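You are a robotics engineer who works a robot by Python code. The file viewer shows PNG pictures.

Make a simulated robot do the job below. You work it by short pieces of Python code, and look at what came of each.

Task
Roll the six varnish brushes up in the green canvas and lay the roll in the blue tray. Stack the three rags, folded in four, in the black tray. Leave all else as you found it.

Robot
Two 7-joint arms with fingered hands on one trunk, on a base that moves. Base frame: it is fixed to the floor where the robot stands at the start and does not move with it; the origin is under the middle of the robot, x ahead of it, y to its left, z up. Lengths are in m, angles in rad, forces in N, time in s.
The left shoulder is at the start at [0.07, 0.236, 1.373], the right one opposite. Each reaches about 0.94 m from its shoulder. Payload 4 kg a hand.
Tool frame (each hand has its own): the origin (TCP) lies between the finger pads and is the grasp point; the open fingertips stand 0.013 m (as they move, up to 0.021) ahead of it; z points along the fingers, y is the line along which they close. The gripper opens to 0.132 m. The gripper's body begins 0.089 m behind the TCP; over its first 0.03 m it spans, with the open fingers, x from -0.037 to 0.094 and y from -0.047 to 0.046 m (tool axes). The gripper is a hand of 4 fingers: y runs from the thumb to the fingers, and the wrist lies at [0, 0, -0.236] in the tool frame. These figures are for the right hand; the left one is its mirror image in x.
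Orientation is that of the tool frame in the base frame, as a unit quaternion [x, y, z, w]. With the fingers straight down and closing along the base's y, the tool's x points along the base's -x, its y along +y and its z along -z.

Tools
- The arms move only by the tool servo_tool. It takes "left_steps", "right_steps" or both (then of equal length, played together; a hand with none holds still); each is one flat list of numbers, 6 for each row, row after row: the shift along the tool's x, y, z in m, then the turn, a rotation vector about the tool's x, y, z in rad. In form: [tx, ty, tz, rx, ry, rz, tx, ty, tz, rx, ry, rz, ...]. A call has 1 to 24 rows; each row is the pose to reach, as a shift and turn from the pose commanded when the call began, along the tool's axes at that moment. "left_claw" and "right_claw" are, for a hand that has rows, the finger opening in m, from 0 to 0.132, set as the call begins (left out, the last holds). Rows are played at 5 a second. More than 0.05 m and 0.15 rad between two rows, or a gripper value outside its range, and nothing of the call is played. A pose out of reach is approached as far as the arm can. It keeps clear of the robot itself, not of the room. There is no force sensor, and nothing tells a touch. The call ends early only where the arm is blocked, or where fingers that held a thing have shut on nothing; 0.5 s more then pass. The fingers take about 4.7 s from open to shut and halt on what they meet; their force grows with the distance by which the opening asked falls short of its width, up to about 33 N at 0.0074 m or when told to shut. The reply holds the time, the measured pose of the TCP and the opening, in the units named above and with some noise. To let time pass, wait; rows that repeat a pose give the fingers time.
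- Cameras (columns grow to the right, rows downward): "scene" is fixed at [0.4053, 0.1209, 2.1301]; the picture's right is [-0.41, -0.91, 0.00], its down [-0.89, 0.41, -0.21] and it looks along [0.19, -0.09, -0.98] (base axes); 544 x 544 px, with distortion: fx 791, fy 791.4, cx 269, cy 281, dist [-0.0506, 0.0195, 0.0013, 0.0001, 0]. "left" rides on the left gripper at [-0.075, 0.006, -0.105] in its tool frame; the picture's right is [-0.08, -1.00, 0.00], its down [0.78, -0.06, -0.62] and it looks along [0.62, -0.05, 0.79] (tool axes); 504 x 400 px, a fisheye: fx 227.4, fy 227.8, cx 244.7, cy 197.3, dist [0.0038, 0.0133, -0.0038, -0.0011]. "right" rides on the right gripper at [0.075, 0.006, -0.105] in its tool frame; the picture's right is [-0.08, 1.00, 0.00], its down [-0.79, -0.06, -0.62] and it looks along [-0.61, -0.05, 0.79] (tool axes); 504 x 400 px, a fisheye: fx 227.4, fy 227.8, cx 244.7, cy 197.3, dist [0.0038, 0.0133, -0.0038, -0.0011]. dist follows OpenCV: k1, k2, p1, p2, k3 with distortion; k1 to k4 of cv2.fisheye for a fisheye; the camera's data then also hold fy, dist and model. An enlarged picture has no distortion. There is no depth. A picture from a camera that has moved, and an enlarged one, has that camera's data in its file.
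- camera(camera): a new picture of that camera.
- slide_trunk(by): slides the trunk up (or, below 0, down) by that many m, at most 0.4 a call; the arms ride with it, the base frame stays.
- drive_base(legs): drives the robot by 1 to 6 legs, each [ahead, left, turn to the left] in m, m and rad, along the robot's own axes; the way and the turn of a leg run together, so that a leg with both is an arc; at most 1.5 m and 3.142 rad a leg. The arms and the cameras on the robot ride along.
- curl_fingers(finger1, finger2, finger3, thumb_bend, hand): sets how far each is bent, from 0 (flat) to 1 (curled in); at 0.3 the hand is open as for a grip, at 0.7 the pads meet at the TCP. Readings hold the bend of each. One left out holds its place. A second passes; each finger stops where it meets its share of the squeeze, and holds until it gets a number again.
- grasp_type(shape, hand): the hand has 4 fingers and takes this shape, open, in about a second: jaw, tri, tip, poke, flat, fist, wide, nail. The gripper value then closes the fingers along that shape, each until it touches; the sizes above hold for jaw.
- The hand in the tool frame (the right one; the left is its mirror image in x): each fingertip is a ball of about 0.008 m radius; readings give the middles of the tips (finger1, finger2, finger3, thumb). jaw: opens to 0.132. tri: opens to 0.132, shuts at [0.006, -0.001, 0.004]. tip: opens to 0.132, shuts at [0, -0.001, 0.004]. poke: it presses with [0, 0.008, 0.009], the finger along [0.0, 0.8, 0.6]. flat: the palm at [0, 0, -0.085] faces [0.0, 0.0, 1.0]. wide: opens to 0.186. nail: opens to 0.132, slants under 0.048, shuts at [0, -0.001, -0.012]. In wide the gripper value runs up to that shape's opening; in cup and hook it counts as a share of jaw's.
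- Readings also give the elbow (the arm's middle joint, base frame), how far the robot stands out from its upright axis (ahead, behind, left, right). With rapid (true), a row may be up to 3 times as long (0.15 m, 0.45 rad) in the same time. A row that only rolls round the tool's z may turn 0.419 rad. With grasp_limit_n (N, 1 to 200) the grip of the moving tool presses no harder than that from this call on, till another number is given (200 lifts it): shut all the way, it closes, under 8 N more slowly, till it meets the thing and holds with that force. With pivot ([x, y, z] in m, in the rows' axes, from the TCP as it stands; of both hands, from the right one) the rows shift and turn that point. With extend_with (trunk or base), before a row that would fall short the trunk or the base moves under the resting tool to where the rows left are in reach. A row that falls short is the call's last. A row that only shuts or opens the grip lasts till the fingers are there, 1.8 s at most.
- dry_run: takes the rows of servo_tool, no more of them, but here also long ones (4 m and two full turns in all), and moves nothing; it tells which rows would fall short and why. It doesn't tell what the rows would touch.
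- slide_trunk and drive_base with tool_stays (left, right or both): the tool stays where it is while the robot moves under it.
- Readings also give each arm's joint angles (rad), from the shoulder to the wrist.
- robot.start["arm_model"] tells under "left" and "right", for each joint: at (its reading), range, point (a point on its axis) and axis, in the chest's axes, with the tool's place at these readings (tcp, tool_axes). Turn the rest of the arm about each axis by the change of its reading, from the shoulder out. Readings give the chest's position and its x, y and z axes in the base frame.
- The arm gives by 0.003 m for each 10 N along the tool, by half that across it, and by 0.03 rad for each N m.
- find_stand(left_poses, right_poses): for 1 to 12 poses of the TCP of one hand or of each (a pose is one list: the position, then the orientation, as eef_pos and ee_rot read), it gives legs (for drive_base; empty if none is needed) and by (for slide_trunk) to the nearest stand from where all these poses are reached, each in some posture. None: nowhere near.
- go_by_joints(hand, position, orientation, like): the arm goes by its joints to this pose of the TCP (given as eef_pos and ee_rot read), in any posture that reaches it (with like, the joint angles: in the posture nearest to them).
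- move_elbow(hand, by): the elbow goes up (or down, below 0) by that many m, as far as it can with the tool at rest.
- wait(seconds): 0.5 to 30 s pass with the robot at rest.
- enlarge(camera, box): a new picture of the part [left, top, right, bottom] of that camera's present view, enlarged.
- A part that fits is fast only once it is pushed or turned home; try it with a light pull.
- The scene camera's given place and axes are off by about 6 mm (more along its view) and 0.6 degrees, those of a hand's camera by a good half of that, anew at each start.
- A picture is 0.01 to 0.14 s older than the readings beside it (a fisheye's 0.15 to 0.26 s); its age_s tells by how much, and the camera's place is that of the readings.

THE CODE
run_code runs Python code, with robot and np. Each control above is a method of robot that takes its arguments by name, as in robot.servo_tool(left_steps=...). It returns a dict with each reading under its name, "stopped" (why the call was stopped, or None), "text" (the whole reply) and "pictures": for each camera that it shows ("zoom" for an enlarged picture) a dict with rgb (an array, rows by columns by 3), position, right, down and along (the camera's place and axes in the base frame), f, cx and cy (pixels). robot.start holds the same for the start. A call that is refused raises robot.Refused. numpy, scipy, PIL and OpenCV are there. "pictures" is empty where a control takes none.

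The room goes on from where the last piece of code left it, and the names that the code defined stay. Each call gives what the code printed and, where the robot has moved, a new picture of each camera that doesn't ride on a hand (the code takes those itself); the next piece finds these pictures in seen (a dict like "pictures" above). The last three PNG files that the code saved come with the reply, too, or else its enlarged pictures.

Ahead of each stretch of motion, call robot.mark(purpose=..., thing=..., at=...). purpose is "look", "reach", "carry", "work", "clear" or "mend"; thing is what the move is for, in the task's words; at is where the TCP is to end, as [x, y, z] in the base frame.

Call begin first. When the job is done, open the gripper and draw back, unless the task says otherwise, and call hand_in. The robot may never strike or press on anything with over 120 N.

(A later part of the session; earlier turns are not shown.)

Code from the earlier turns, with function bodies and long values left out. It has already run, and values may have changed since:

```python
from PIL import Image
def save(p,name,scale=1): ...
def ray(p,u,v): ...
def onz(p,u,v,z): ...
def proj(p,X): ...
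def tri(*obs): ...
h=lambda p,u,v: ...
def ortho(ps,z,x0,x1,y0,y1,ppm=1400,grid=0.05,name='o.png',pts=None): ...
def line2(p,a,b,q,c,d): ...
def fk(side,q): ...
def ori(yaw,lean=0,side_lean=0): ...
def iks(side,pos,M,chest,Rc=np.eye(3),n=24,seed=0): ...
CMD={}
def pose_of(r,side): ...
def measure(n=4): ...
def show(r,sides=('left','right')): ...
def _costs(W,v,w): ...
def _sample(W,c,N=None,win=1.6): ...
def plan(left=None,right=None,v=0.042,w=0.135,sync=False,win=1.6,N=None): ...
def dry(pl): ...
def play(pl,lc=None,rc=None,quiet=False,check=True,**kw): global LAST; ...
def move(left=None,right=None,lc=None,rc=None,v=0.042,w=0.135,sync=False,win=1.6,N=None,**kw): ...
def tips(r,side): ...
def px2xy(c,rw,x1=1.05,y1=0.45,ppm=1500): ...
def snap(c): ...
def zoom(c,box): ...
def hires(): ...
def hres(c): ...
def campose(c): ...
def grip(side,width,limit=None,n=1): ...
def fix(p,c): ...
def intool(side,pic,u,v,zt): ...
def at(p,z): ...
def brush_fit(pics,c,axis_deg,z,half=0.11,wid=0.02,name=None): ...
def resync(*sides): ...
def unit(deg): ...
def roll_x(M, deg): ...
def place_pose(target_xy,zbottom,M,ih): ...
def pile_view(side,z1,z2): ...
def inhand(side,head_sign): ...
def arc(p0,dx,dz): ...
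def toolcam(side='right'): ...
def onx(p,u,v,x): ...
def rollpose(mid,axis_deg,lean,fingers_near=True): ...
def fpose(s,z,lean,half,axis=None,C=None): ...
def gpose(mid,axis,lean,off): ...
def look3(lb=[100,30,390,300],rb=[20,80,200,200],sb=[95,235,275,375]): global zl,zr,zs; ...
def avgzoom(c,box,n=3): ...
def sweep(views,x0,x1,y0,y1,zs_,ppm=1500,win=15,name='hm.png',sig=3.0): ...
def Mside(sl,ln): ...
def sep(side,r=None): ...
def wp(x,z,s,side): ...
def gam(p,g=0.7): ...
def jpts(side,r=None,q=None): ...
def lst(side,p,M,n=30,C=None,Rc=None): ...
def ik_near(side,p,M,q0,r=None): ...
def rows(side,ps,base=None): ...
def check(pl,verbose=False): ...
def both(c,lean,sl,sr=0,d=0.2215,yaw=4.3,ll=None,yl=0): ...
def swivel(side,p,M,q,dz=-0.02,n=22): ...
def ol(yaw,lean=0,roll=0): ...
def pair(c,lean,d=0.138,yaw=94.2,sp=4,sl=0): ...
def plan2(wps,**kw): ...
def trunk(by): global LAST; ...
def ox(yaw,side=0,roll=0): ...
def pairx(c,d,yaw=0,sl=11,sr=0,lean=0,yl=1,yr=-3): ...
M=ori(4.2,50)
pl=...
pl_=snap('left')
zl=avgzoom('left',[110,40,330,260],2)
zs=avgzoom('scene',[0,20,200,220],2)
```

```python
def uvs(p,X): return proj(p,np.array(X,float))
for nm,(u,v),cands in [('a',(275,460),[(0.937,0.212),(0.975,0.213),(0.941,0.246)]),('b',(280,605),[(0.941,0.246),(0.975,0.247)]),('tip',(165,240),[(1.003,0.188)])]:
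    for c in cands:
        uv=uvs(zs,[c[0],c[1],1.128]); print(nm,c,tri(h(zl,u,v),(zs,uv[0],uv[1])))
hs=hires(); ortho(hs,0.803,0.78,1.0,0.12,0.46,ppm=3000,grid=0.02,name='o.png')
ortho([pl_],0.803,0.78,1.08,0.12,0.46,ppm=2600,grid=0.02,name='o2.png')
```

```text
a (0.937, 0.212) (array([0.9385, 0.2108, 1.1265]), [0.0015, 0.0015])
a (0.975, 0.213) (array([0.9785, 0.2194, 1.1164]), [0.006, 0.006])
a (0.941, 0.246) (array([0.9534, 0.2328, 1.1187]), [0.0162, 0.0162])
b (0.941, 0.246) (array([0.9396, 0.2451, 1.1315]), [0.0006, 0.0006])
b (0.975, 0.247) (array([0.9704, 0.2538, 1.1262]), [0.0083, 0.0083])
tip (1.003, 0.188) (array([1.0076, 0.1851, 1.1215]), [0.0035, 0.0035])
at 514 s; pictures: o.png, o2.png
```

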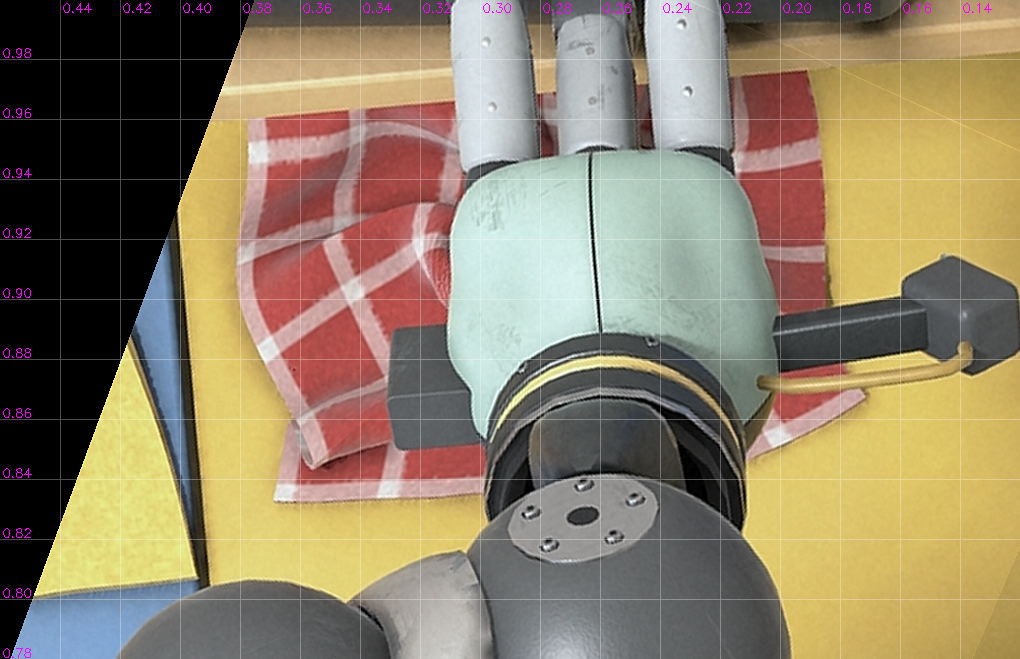

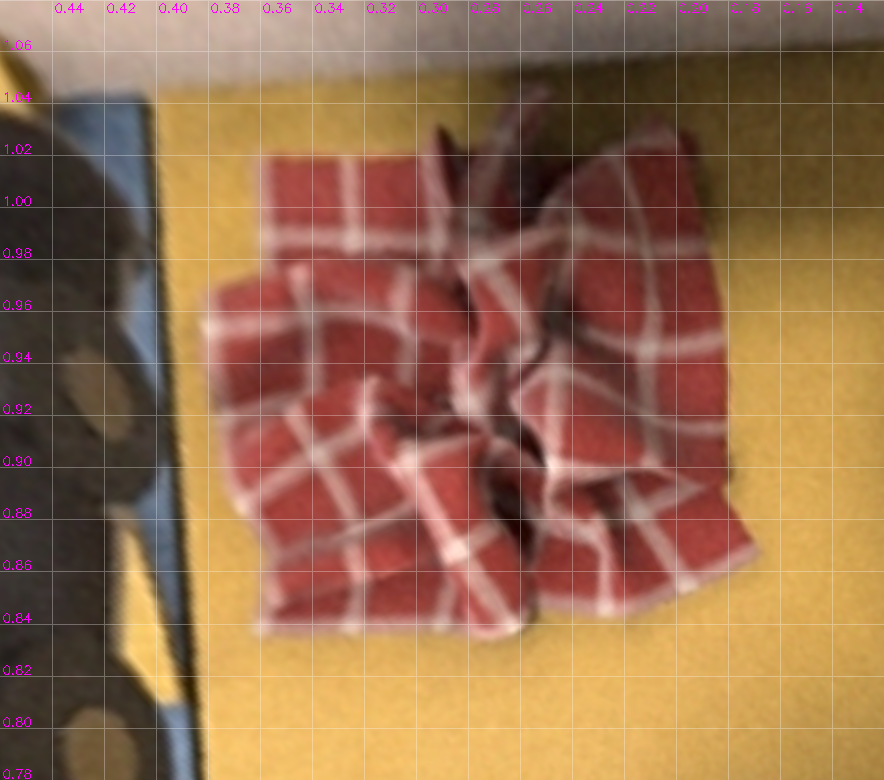

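```python
robot.mark(purpose='clear',thing='black tray',at=[0.69,0.32,1.03])
pl=plan(left=[((0.78,0.225,1.10),ori(10,46),0.03),((0.69,0.32,1.03),ori(60,24))])
print(check(pl,False)); r=play(pl)
robot.mark(purpose='reach',thing='red rag, right corner',at=[0.865,0.211,0.812])
r=robot.slide_trunk(by=-0.13,tool_stays='right'); LAST=r; print(r['stopped'],r['chest position'])
CMD['left']=(CMD['left'][0]-np.array([0,0,0.13]),CMD['left'][1]); show(r,('left','right'))
hs=hires(); ortho(hs,0.803,0.78,1.0,0.12,0.42,ppm=3400,grid=0.02,name='o.png')
```

```text
{'left': (np.float64(0.0), np.float64(0.37), np.float64(0.36))}
t 516.2 stopped None
  left [0.6888, 0.3203, 1.0294] err mm [-1.2  0.3 -0.6] rot 0.004 w 0.0266 elbow [0.2649, 0.348, 1.1109] q [0.005, -0.003, -0.077, 2.051, -0.443, -1.644, 1.487]
None [0.1821, 0.1098, 1.3269]
t 518.8 stopped None
  left [0.6889, 0.3202, 0.9005] err mm [-1.1  0.2  0.5] rot 0.002 w 0.0266 elbow [0.265, 0.35, 0.98] q [0.009, 0.002, -0.087, 2.053, -0.422, -1.648, 1.477]
  right [0.7205, -0.0209, 0.9147] err mm [ 0.5 -0.9 -0.3] rot 0.003 w 0.0403 elbow [0.389, -0.1309, 1.001] q [0.271, 0.082, -0.288, 1.85, 0.407, -2.012, 1.026]
at 519 s; pictures: scene, o.png
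```

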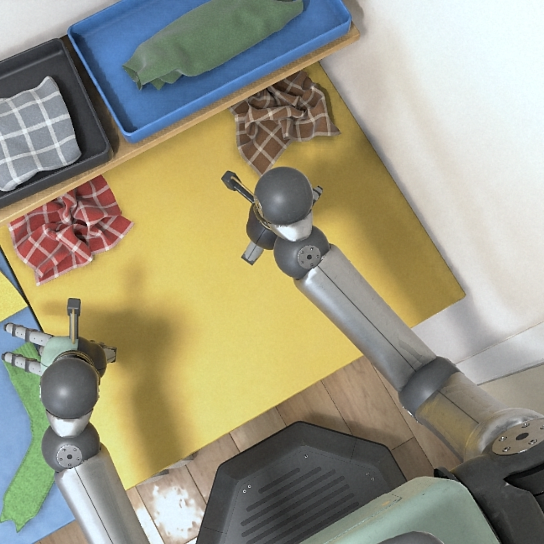

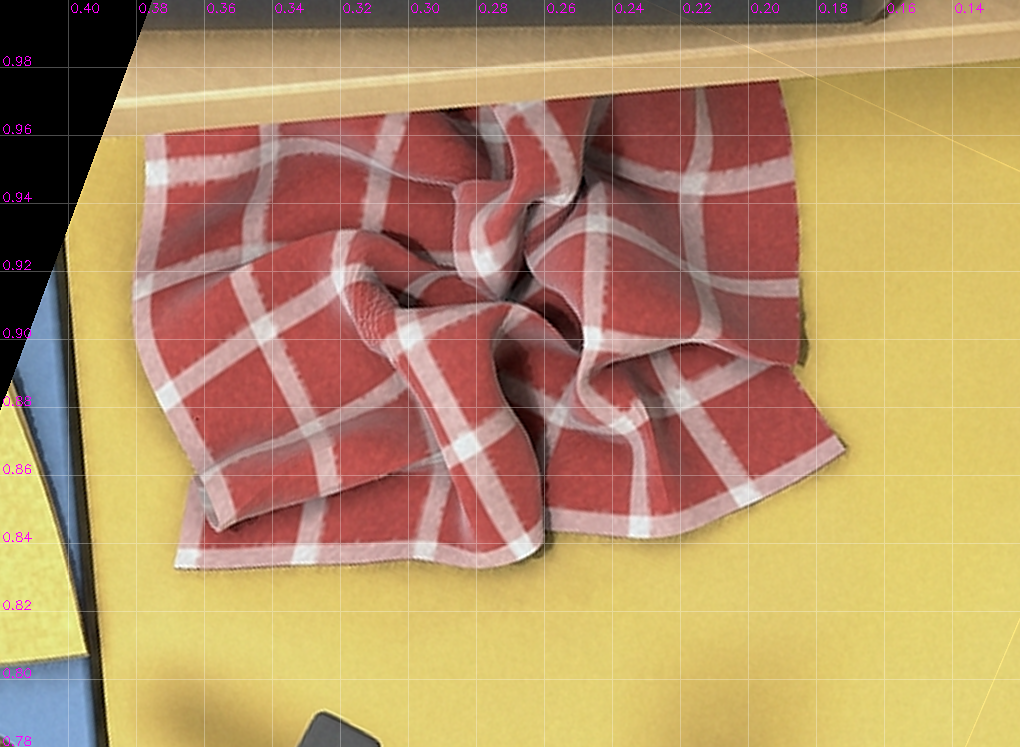

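```python
M=ol(-76.5,21,1.0)
pl=plan(right=[((0.80,0.13,0.875),ol(-72,19,1)),((0.856,0.208,0.85),M,0.03),((0.861,0.211,0.8115),M,0.011)],
        left=[((0.67,0.33,0.895),ol(90,14,0))])
print(check(pl,True)); print(dry(pl))
```

```text
left [0.69 0.32 0.9 ] [ 0.02  0.   -0.09  2.03 -0.42 -1.65  1.48] [0.27 0.35 0.98] 0.0
left [0.687 0.321 0.899] [ 0.02 -0.   -0.09  2.03 -0.4  -1.67  1.52] [0.27 0.35 0.98] 0.0
left [0.683 0.323 0.898] [ 0.03 -0.02 -0.08  2.03 -0.36 -1.71  1.57] [0.27 0.34 0.98] 0.0
left [0.679 0.326 0.897] [ 0.04 -0.04 -0.07  2.02 -0.31 -1.75  1.63] [0.28 0.34 0.98] 0.0
left [0.675 0.328 0.896] [ 0.05 -0.05 -0.06  2.01 -0.27 -1.79  1.69] [0.28 0.33 0.98] 0.0
left [0.671 0.329 0.895] [ 0.05 -0.06 -0.04  2.   -0.24 -1.81  1.73] [0.28 0.33 0.98] 0.0
left [0.67  0.33  0.895] [ 0.06 -0.07 -0.04  2.   -0.23 -1.82  1.75] [0.28 0.33 0.98] 0.0
left [0.67  0.33  0.895] [ 0.06 -0.07 -0.04  2.   -0.23 -1.82  1.75] [0.28 0.33 0.98] 0.0
right [ 0.726 -0.009  0.912] [ 0.29  0.06 -0.3   1.81  0.41 -1.98  1.05] [ 0.39 -0.12  1.  ] 0.0
right [0.761 0.056 0.895] [ 0.33 -0.02 -0.39  1.67  0.47 -1.79  1.17] [ 0.4  -0.09  1.01] 0.0
right [0.798 0.124 0.876] [ 0.39 -0.14 -0.45  1.47  0.51 -1.57  1.28] [ 0.42 -0.05  1.02] 0.0
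right [0.831 0.173 0.861] [ 0.49 -0.25 -0.44  1.22  0.5  -1.4   1.36] [ 0.44 -0.01  1.05] 0.0
right [0.856 0.207 0.845] [ 0.6  -0.33 -0.39  0.96  0.46 -1.25  1.44] [0.46 0.02 1.08] 0.0
right [0.859 0.21  0.824] [ 0.61 -0.35 -0.35  0.87  0.42 -1.18  1.46] [0.46 0.02 1.08] 0.0
right [0.861 0.211 0.812] [ 0.62 -0.36 -0.33  0.81  0.4  -1.13  1.47] [0.47 0.03 1.08] 0.0
right [0.861 0.211 0.812] [ 0.62 -0.36 -0.33  0.81  0.4  -1.13  1.47] [0.47 0.03 1.08] 0.0
{'left': (np.float64(0.0), np.float64(0.18), np.float64(0.33)), 'right': (np.float64(0.0), np.float64(0.03), np.float64(-0.12))}
every row is in reach
left fingertips at the last pose, as now bent (base frame): [[0.688, 0.432, 0.912], [0.67, 0.351, 0.89], [0.644, 0.432, 0.9], [0.67, 0.307, 0.891]]
right fingertips at the last pose, as now bent (base frame): [[0.903, 0.114, 0.829], [0.87, 0.183, 0.806], [0.861, 0.105, 0.812], [0.856, 0.239, 0.808]]
at 519 s; pictures: scene
```

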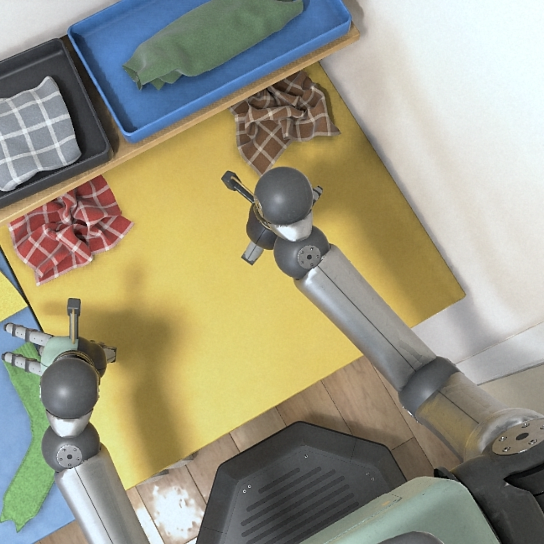

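```python
r=play(pl); print(tips(r,'right').round(3))
save(zoom('right',[145,85,345,255]),'r.png',2)
```

```text
t 523.2 stopped None
  left [0.6692, 0.33, 0.8945] err mm [-0.8  0.  -0.5] rot 0.006 w 0.0266 elbow [0.2787, 0.3309, 0.9828] q [0.044, -0.059, -0.051, 2.018, -0.215, -1.82, 1.747]
  right [0.8626, 0.2109, 0.8138] err mm [ 1.6 -0.1  2.3] rot 0.004 w 0.0409 elbow [0.478, -0.008, 1.075] q [0.632, -0.241, -0.478, 0.885, 0.052, -1.196, 1.895]
[[0.904 0.115 0.832]
 [0.872 0.185 0.808]
 [0.862 0.105 0.816]
 [0.856 0.24  0.811]]
at 523 s; pictures: scene, r.png
```

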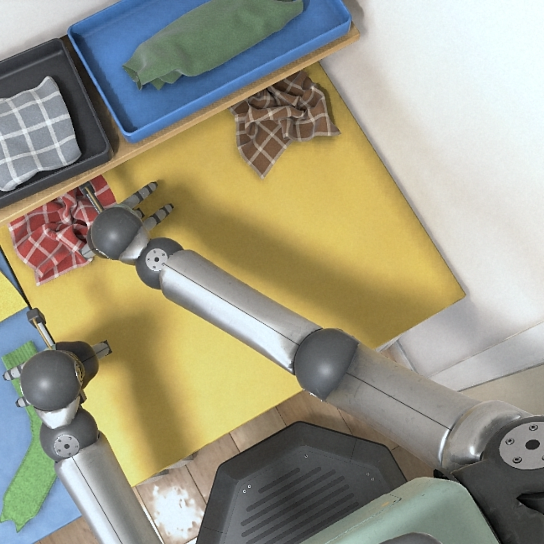

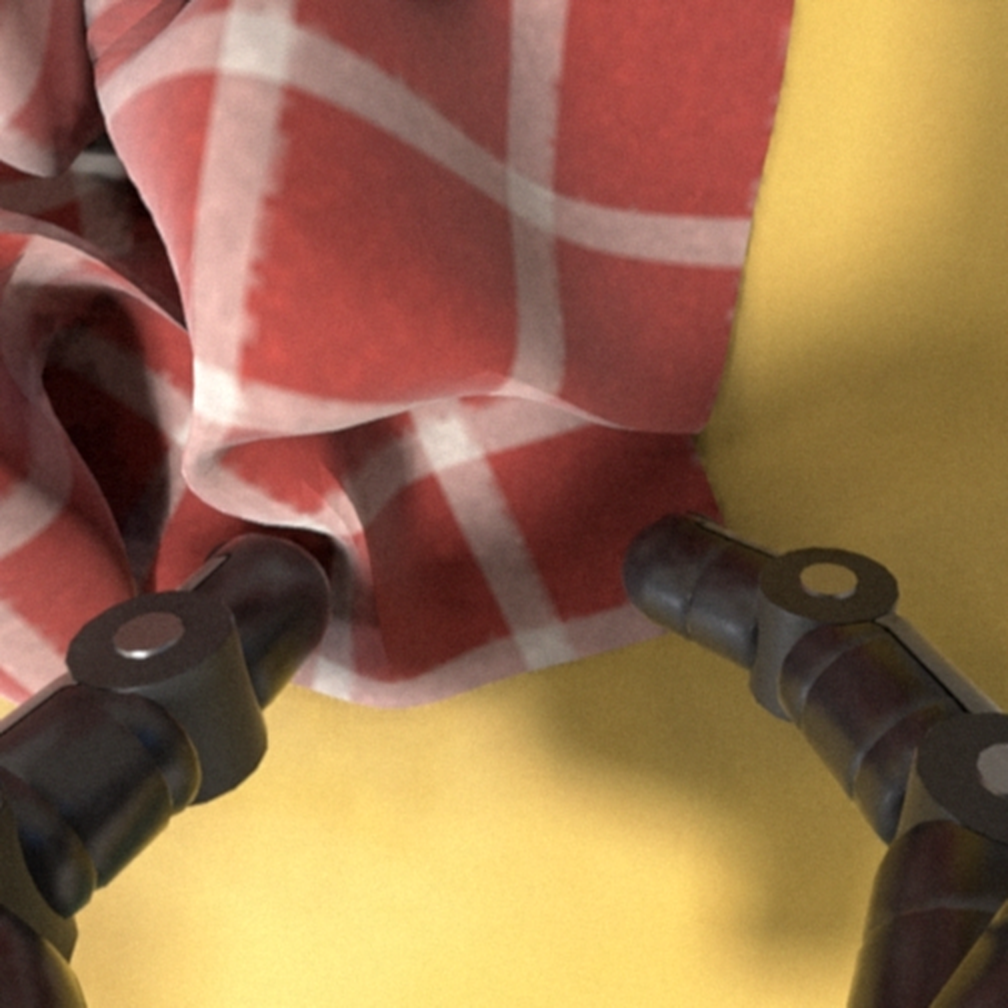

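```python
robot.mark(purpose='work',thing='red rag, slide it out and open',at=[0.72,0.05,0.812])
pl=plan(right=[((0.835,0.18,0.8115),ol(-78,18,1),0.012),((0.72,0.05,0.812),ol(-86,8,1),0.024)])
r=play(pl); print(tips(r,'right').round(3))
save(zoom('right',[145,85,345,255]),'r.png',2)
hs=hires(); ortho(hs,0.803,0.64,1.0,-0.04,0.40,ppm=2300,grid=0.02,name='o.png')
```

```text
t 526.3 stopped None
  right [0.7226, 0.0508, 0.8144] err mm [2.6 0.8 2.4] rot 0.003 w 0.0375 elbow [0.3599, -0.0951, 0.9929] q [0.192, -0.024, -0.342, 1.627, 0.099, -1.674, 1.817]
[[ 0.752 -0.05   0.828]
 [ 0.725  0.023  0.808]
 [ 0.705 -0.054  0.822]
 [ 0.721  0.081  0.812]]
at 526 s; pictures: scene, r.png, o.png
```

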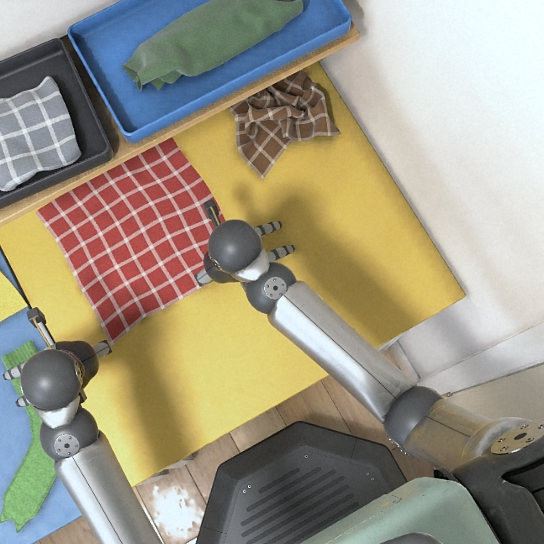

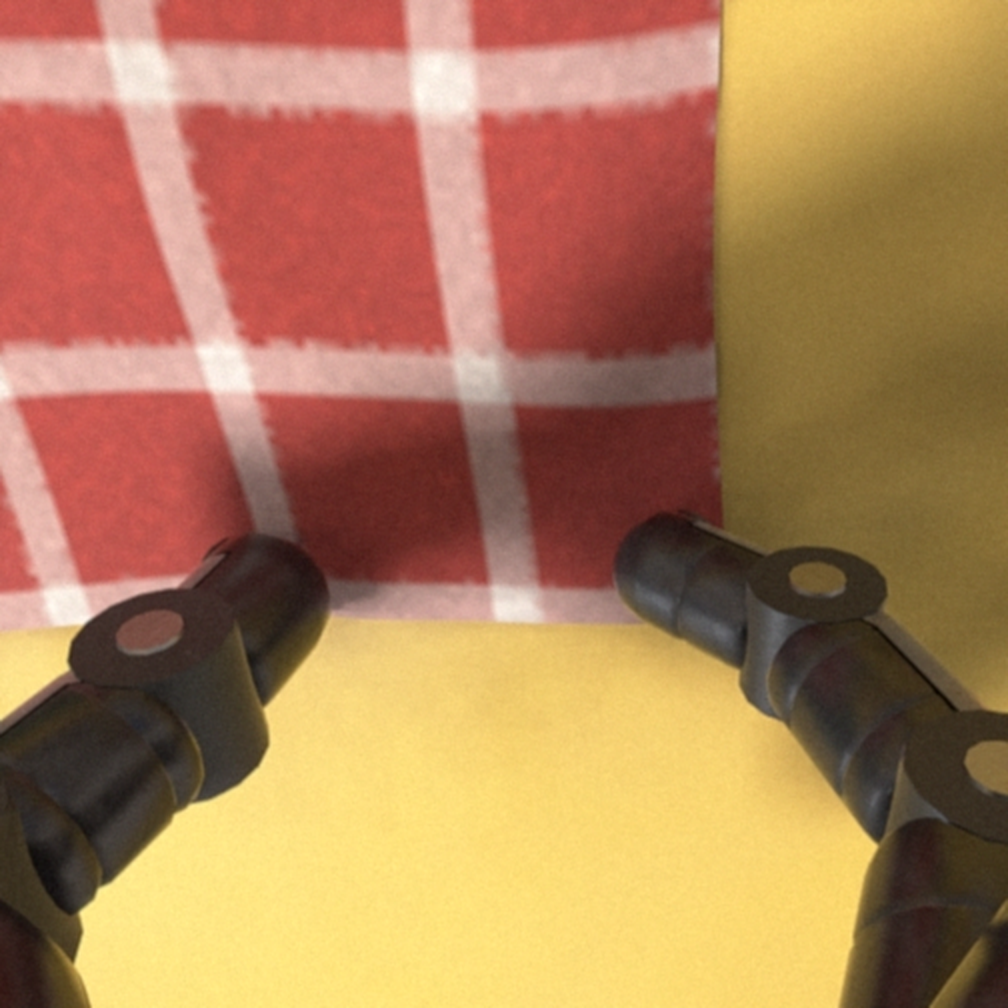

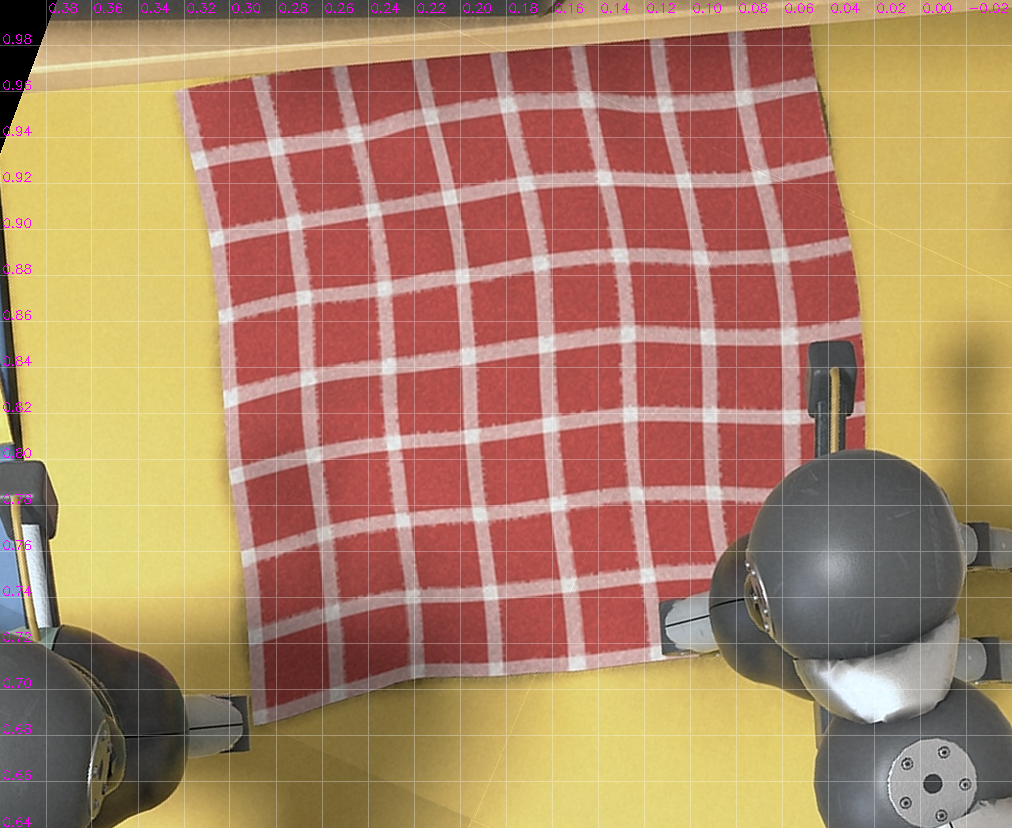

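```python
TH=np.array([0,-0.0315,0.0035])
def thumb_pose(mid,yaw,lean,z=0.8085,side=0):
    M=ox(yaw,side,-lean); t=np.array([*mid[:2],0.])-0.030*unit(yaw); t[2]=z
    return t-M@TH,M
mL=np.array([0.8225,0.284]); mR=np.array([0.8485,0.040])
robot.mark(purpose='reach',thing='red rag, middles of the side edges',at=[0.835,0.162,0.815])
pL,ML=thumb_pose(mL,6,14); pR,MR=thumb_pose(mR,6,15)
pl=plan(left=[((0.76,0.30,0.885),ox(35,0,-14)),(pL+[0,0,0.035],ML),(pL,ML,0.011)],
        right=[((0.724,0.05,0.835),None,0.012),((0.78,0.04,0.87),ox(-35,0,-12)),(pR+[0,0,0.035],MR),(pR,MR,0.011)])
print(len(pl['left']),check(pl,False)); print(dry(pl))
```

```text
19 {'left': (np.float64(0.0), np.float64(0.17), np.float64(0.33)), 'right': (np.float64(0.0), np.float64(0.22), np.float64(-0.1))}
every row is in reach
left fingertips at the last pose, as now bent (base frame): [[0.92, 0.271, 0.856], [0.843, 0.286, 0.82], [0.915, 0.317, 0.855], [0.8, 0.282, 0.81]]
right fingertips at the last pose, as now bent (base frame): [[0.942, 0.072, 0.858], [0.876, 0.042, 0.822], [0.946, 0.026, 0.857], [0.821, 0.036, 0.808]]
at 526 s; pictures: scene
```

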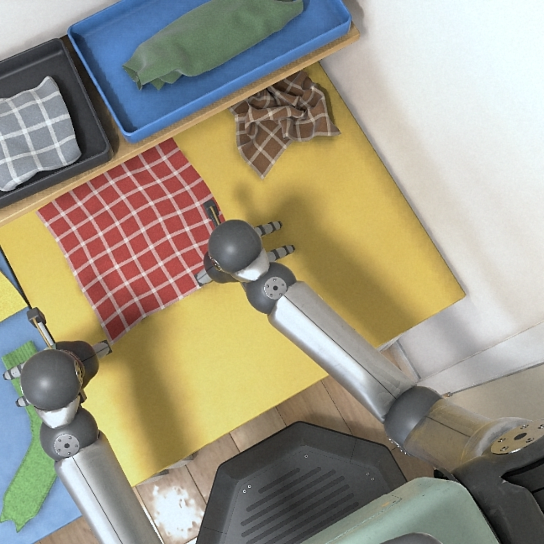

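```python
r=play(pl,lc=0.044,rc=0.044); print(tips(r,'left').round(4),tips(r,'right').round(4))
zl=avgzoom('left',[145,85,345,255],2); save(zl,'l.png',2); zr=avgzoom('right',[145,85,345,255],2); save(zr,'r.png',2)
ortho([snap('left'),zl],0.801,0.76,0.90,0.20,0.32,ppm=4000,grid=0.01,name='ol.png',pts=[tips(r,'left')[3]])
ortho([snap('right'),zr],0.801,0.78,0.92,0.0,0.12,ppm=4000,grid=0.01,name='or.png',pts=[tips(r,'right')[3]])
a=Image.open('ol.png');b=Image.open('or.png');c=Image.new('RGB',(a.width+b.width+10,a.height));c.paste(a,(0,0));c.paste(b,(a.width+10,0));c.save('o.png'); save(zl,'l.png',2); save(zr,'r.png',2)
```

```text
t 530.6 stopped None
  left [0.8214, 0.2833, 0.8221] err mm [-0.8 -0.7  2.6] rot 0.005 w 0.0442 elbow [0.429, 0.367, 1.0399] q [0.518, 0.028, -0.227, 1.218, -0.703, -1.45, 0.946]
  right [0.8491, 0.039, 0.8211] err mm [ 1.1 -0.9  1.1] rot 0.005 w 0.0437 elbow [0.466, -0.1039, 1.0421] q [0.524, 0.017, -0.232, 1.197, -0.611, -1.422, 0.798]
[[0.919  0.2717 0.8581]
 [0.8517 0.2863 0.8252]
 [0.9145 0.3176 0.8576]
 [0.7921 0.2804 0.8123]] [[0.9427 0.0722 0.8587]
 [0.8798 0.0423 0.8239]
 [0.9472 0.0259 0.8592]
 [0.8201 0.0362 0.8096]]
at 531 s; pictures: scene, o.png, l.png, r.png
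```

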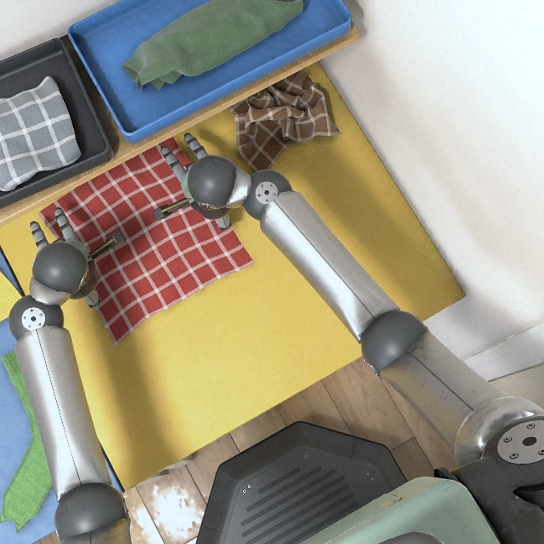

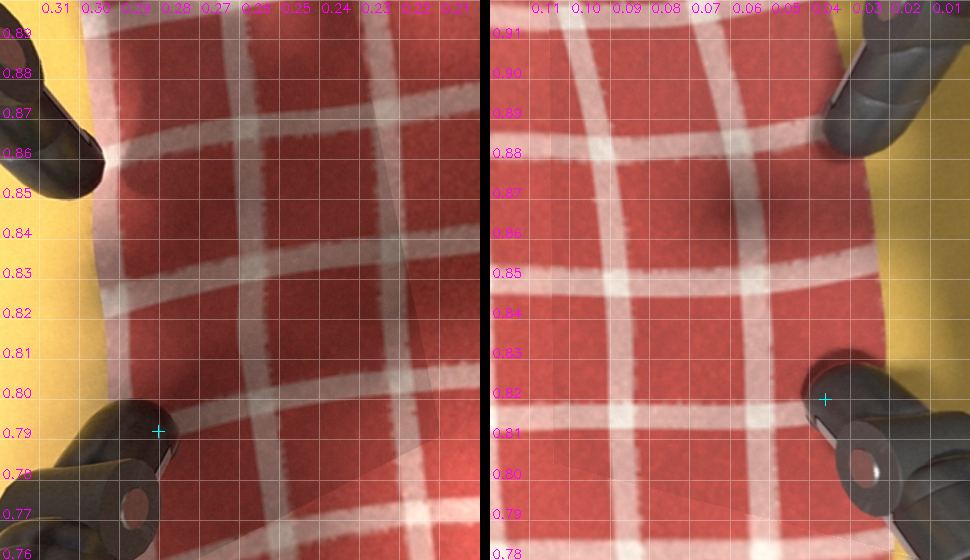

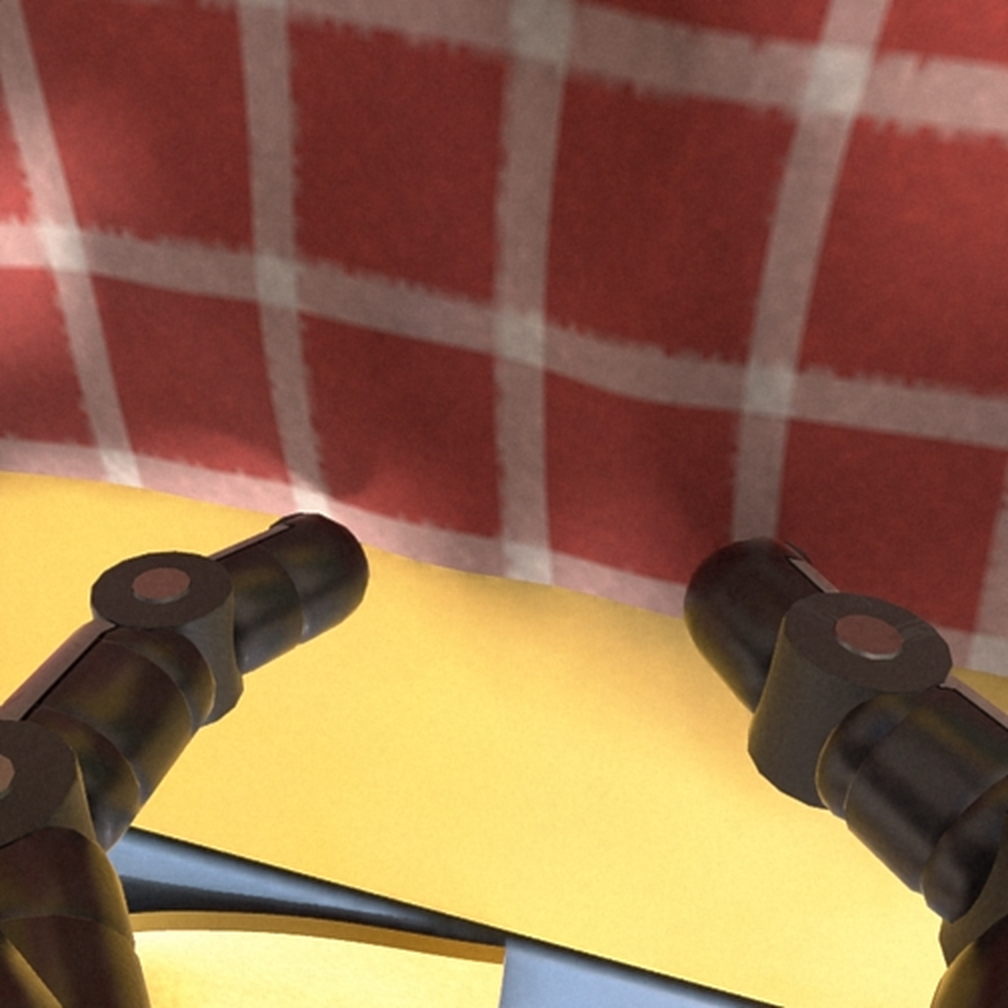

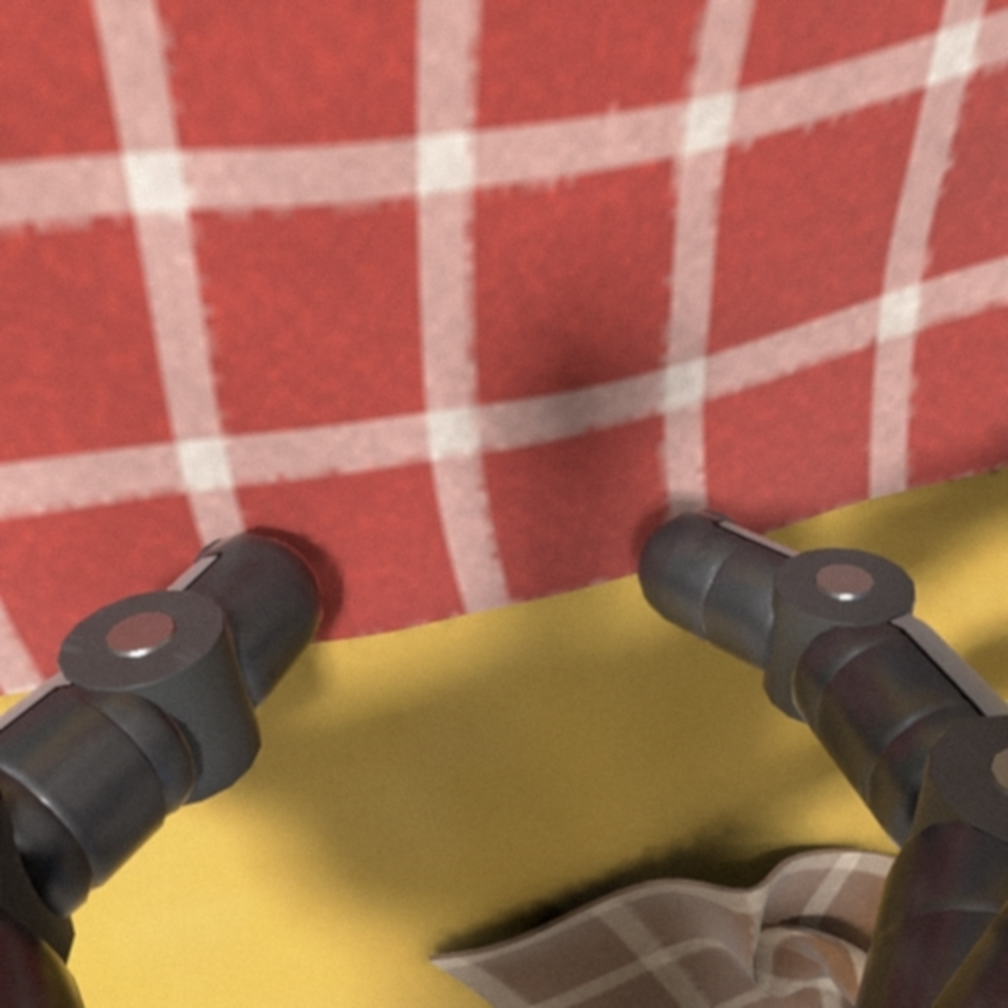

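```python
robot.mark(purpose='work',thing='red rag, slide it clear of the shelf',at=[0.725,0.153,0.8115])
dv=-0.112*unit(4)[:2]
def tp(m,f,lean,z): return thumb_pose(m+f*dv,6,lean,z)
pl=plan(left=[(*tp(mL,0.15,13,0.8085),0.01),(*tp(mL,0.8,6,0.8085),0.02),(*tp(mL,1,-0.7,0.8085),0.012)],
        right=[(*tp(mR,0.15,14,0.8075),0.01),(*tp(mR,0.8,6,0.8075),0.02),(*tp(mR,1,-0.7,0.8078),0.012)],sync=True)
print(len(pl['left']),check(pl,False))
r=play(pl); print(tips(r,'left').round(4),tips(r,'right').round(4))
zl=avgzoom('left',[145,85,345,255],2); save(zl,'l.png',2); zr=avgzoom('right',[145,85,345,255],2); save(zr,'r.png',2)
hs=hires(); ortho(hs,0.803,0.54,0.90,-0.04,0.36,ppm=2300,grid=0.02,name='o.png')
```

```text
9 {'left': (np.float64(0.0), np.float64(0.18), np.float64(0.3)), 'right': (np.float64(0.0), np.float64(0.21), np.float64(-0.11))}
t 533.6 stopped None
  left [0.7136, 0.2753, 0.8146] err mm [ 1.3 -1.   3. ] rot 0.006 w 0.0462 elbow [0.36, 0.321, 1.004] q [0.284, -0.098, -0.136, 1.496, -0.234, -1.801, 0.422]
  right [0.741, 0.0324, 0.8141] err mm [2.7 0.1 3.2] rot 0.006 w 0.0448 elbow [0.4082, -0.0547, 1.0149] q [0.347, -0.157, 0.002, 1.398, -0.696, -1.808, 0.702]
[[0.8181 0.2631 0.8256]
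 [0.7437 0.2782 0.81  ]
 [0.8125 0.31   0.8249]
 [0.6788 0.2707 0.8113]] [[0.8409 0.0667 0.8251]
 [0.7714 0.0358 0.8087]
 [0.8457 0.0204 0.8258]
 [0.7082 0.0289 0.8102]]
at 534 s; pictures: scene, l.png, r.png, o.png
```

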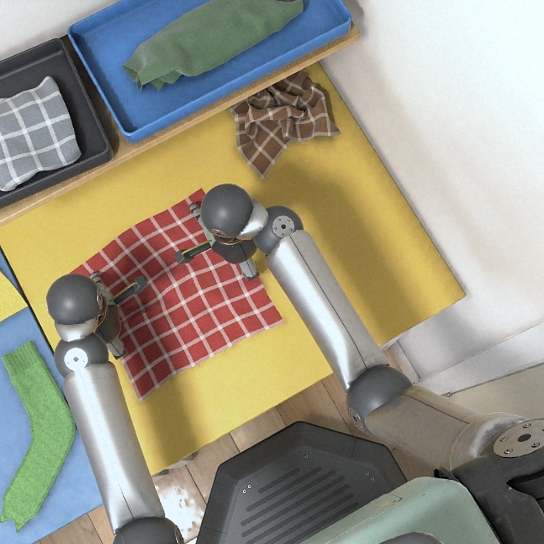

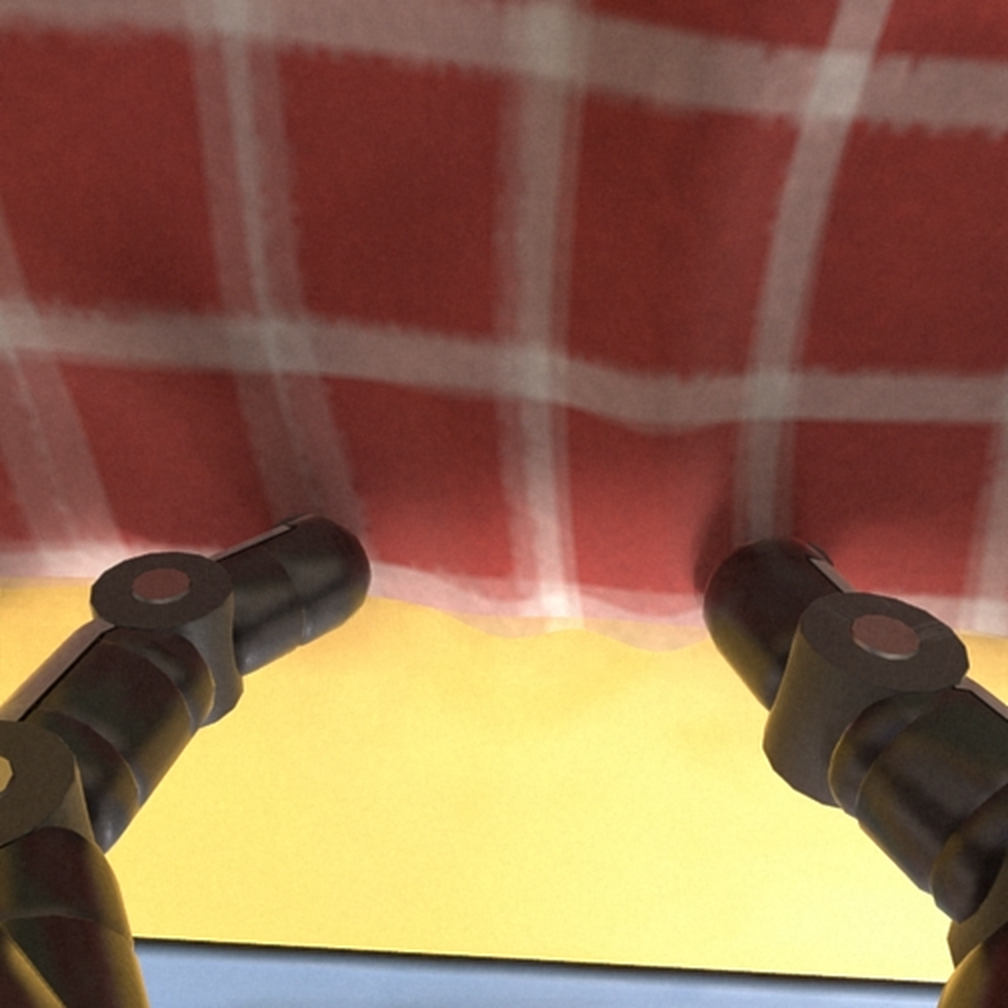

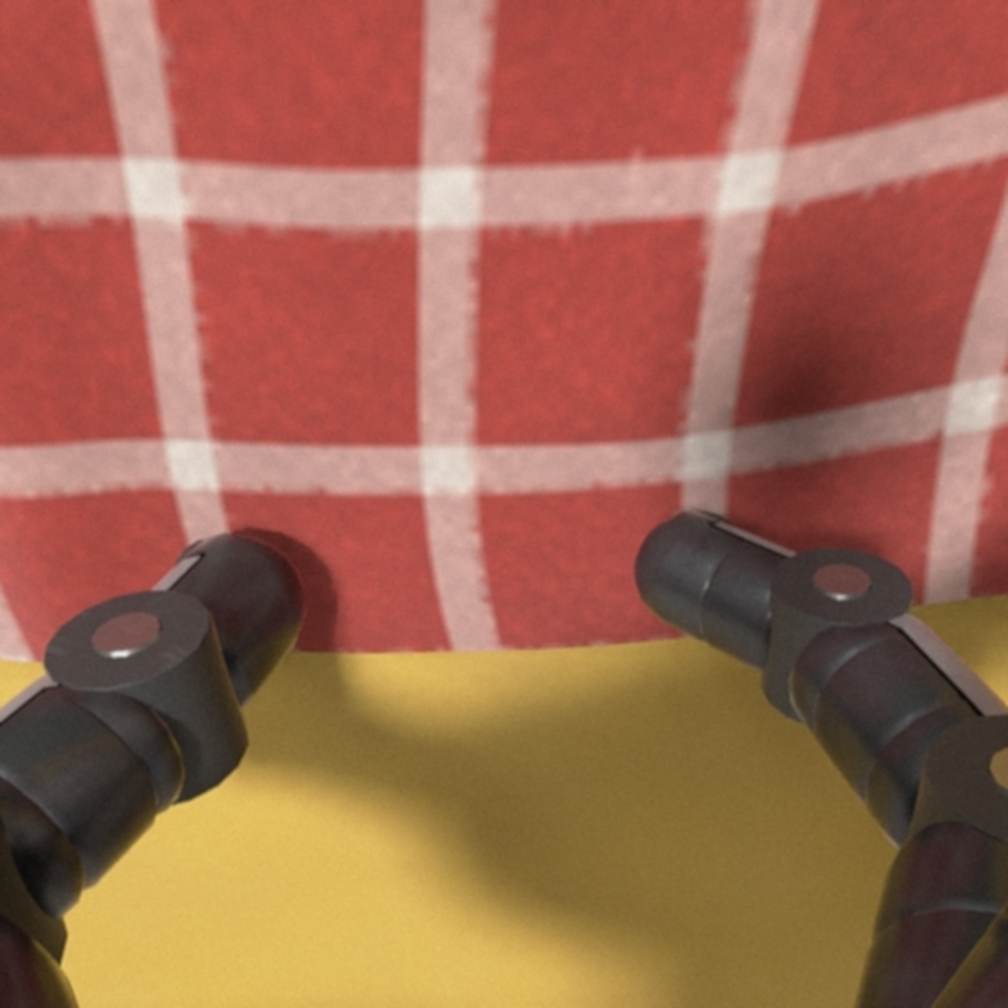

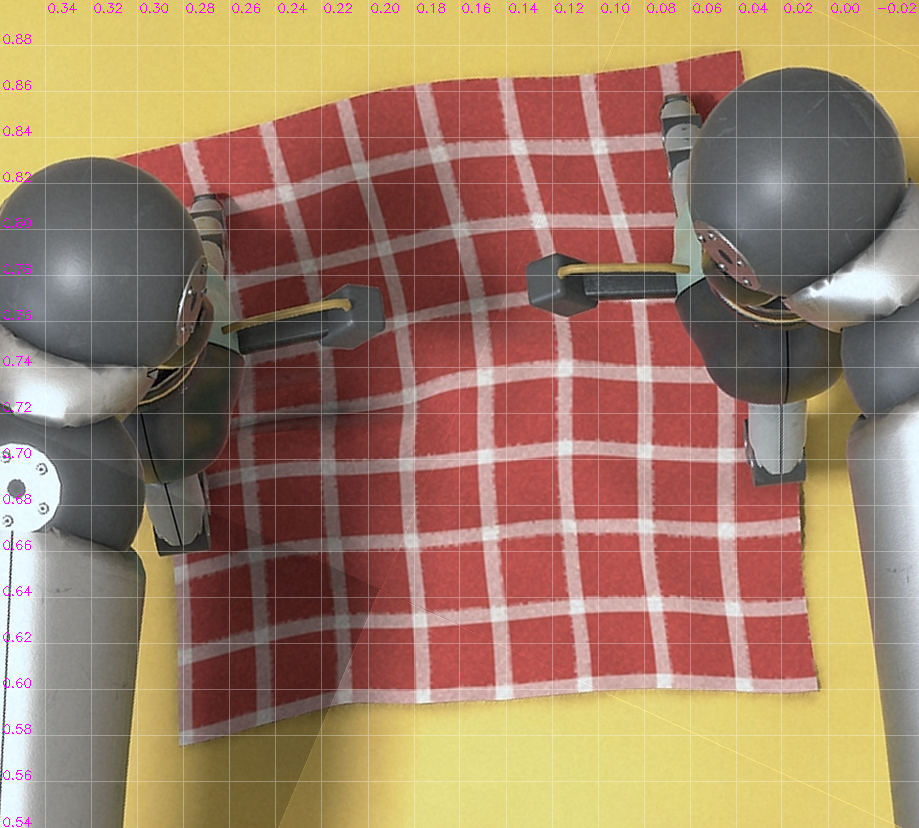

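```python
zl=zoom('left',[125,65,365,275]); save(zl,'l.png',2)
hs=hires(); ortho(hs,0.803,0.54,0.90,-0.04,0.36,ppm=2300,grid=0.02,name='o.png')
```

```text
at 534 s; pictures: l.png, o.png
```

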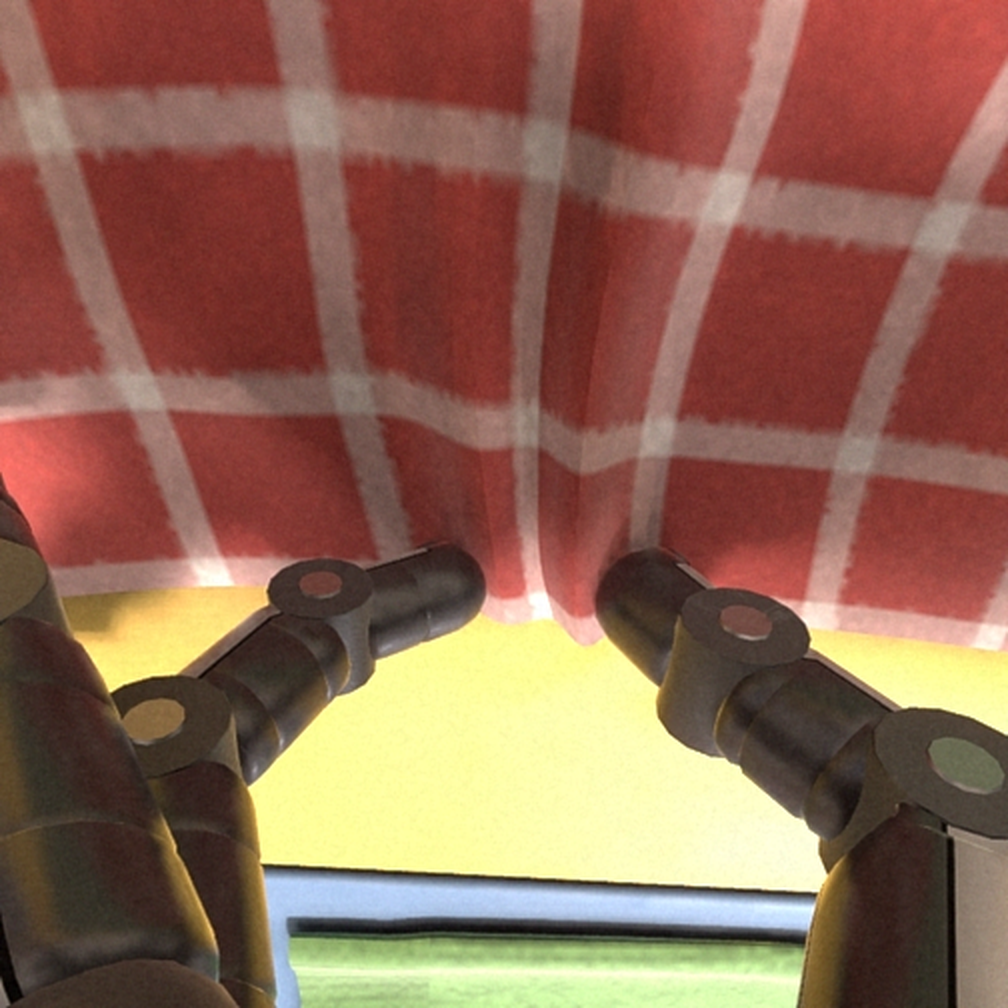

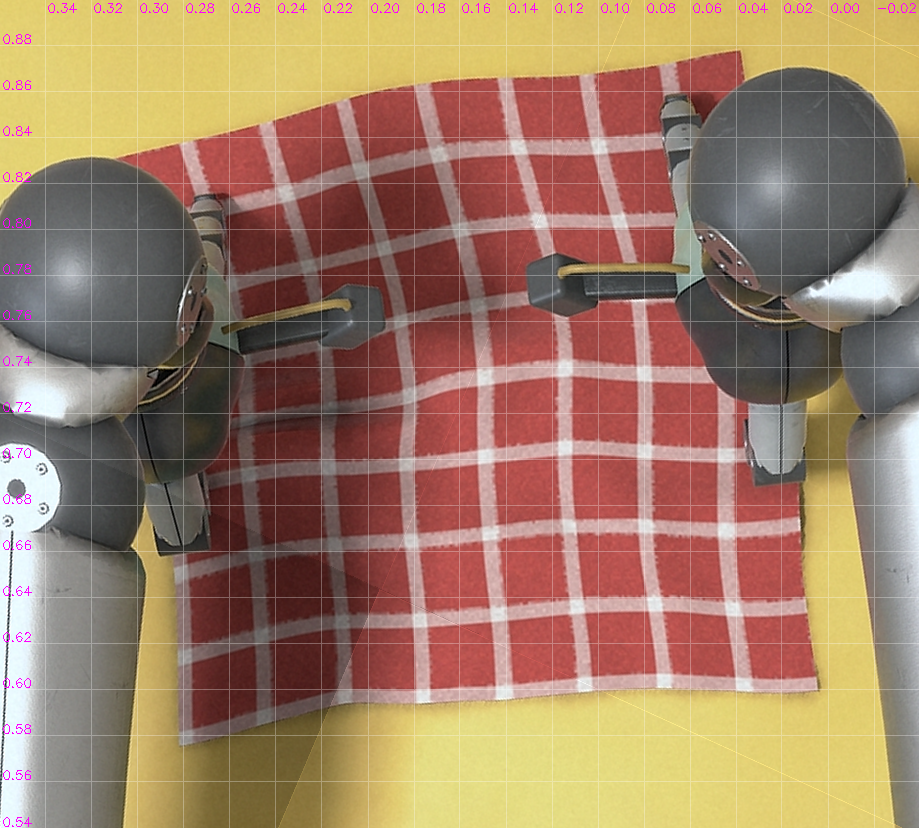

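```python
robot.mark(purpose='work',thing='red rag, pinch its middle line',at=[0.725,0.153,0.8115])
r=play({'left':[CMD['left']]*8,'right':[CMD['right']]*8},lc=0.0,rc=0.0,check=False)
print(sep('left'),sep('right'),r['left_bend'],r['right_bend'])
save(zoom('left',[125,65,365,275]),'l.png',2); save(zoom('right',[125,65,365,275]),'r.png',2)
```

```text
t 538.4 stopped None
  left [0.712, 0.2753, 0.8134] err mm [-0.3 -1.   1.8] rot 0.005 w 0.0115 elbow [0.36, 0.321, 1.004] q [0.283, -0.098, -0.136, 1.494, -0.236, -1.801, 0.422]
  right [0.7412, 0.0322, 0.8143] err mm [ 2.9 -0.1  3.4] rot 0.011 w 0.0022 elbow [0.4071, -0.0561, 1.0149] q [0.346, -0.157, 0.0, 1.401, -0.698, -1.805, 0.703]
0.0175 0.0163 [0.27, 0.72, 0.26, 0.67] [0.23, 0.7, 0.27, 0.69]
at 538 s; pictures: scene, l.png, r.png
```

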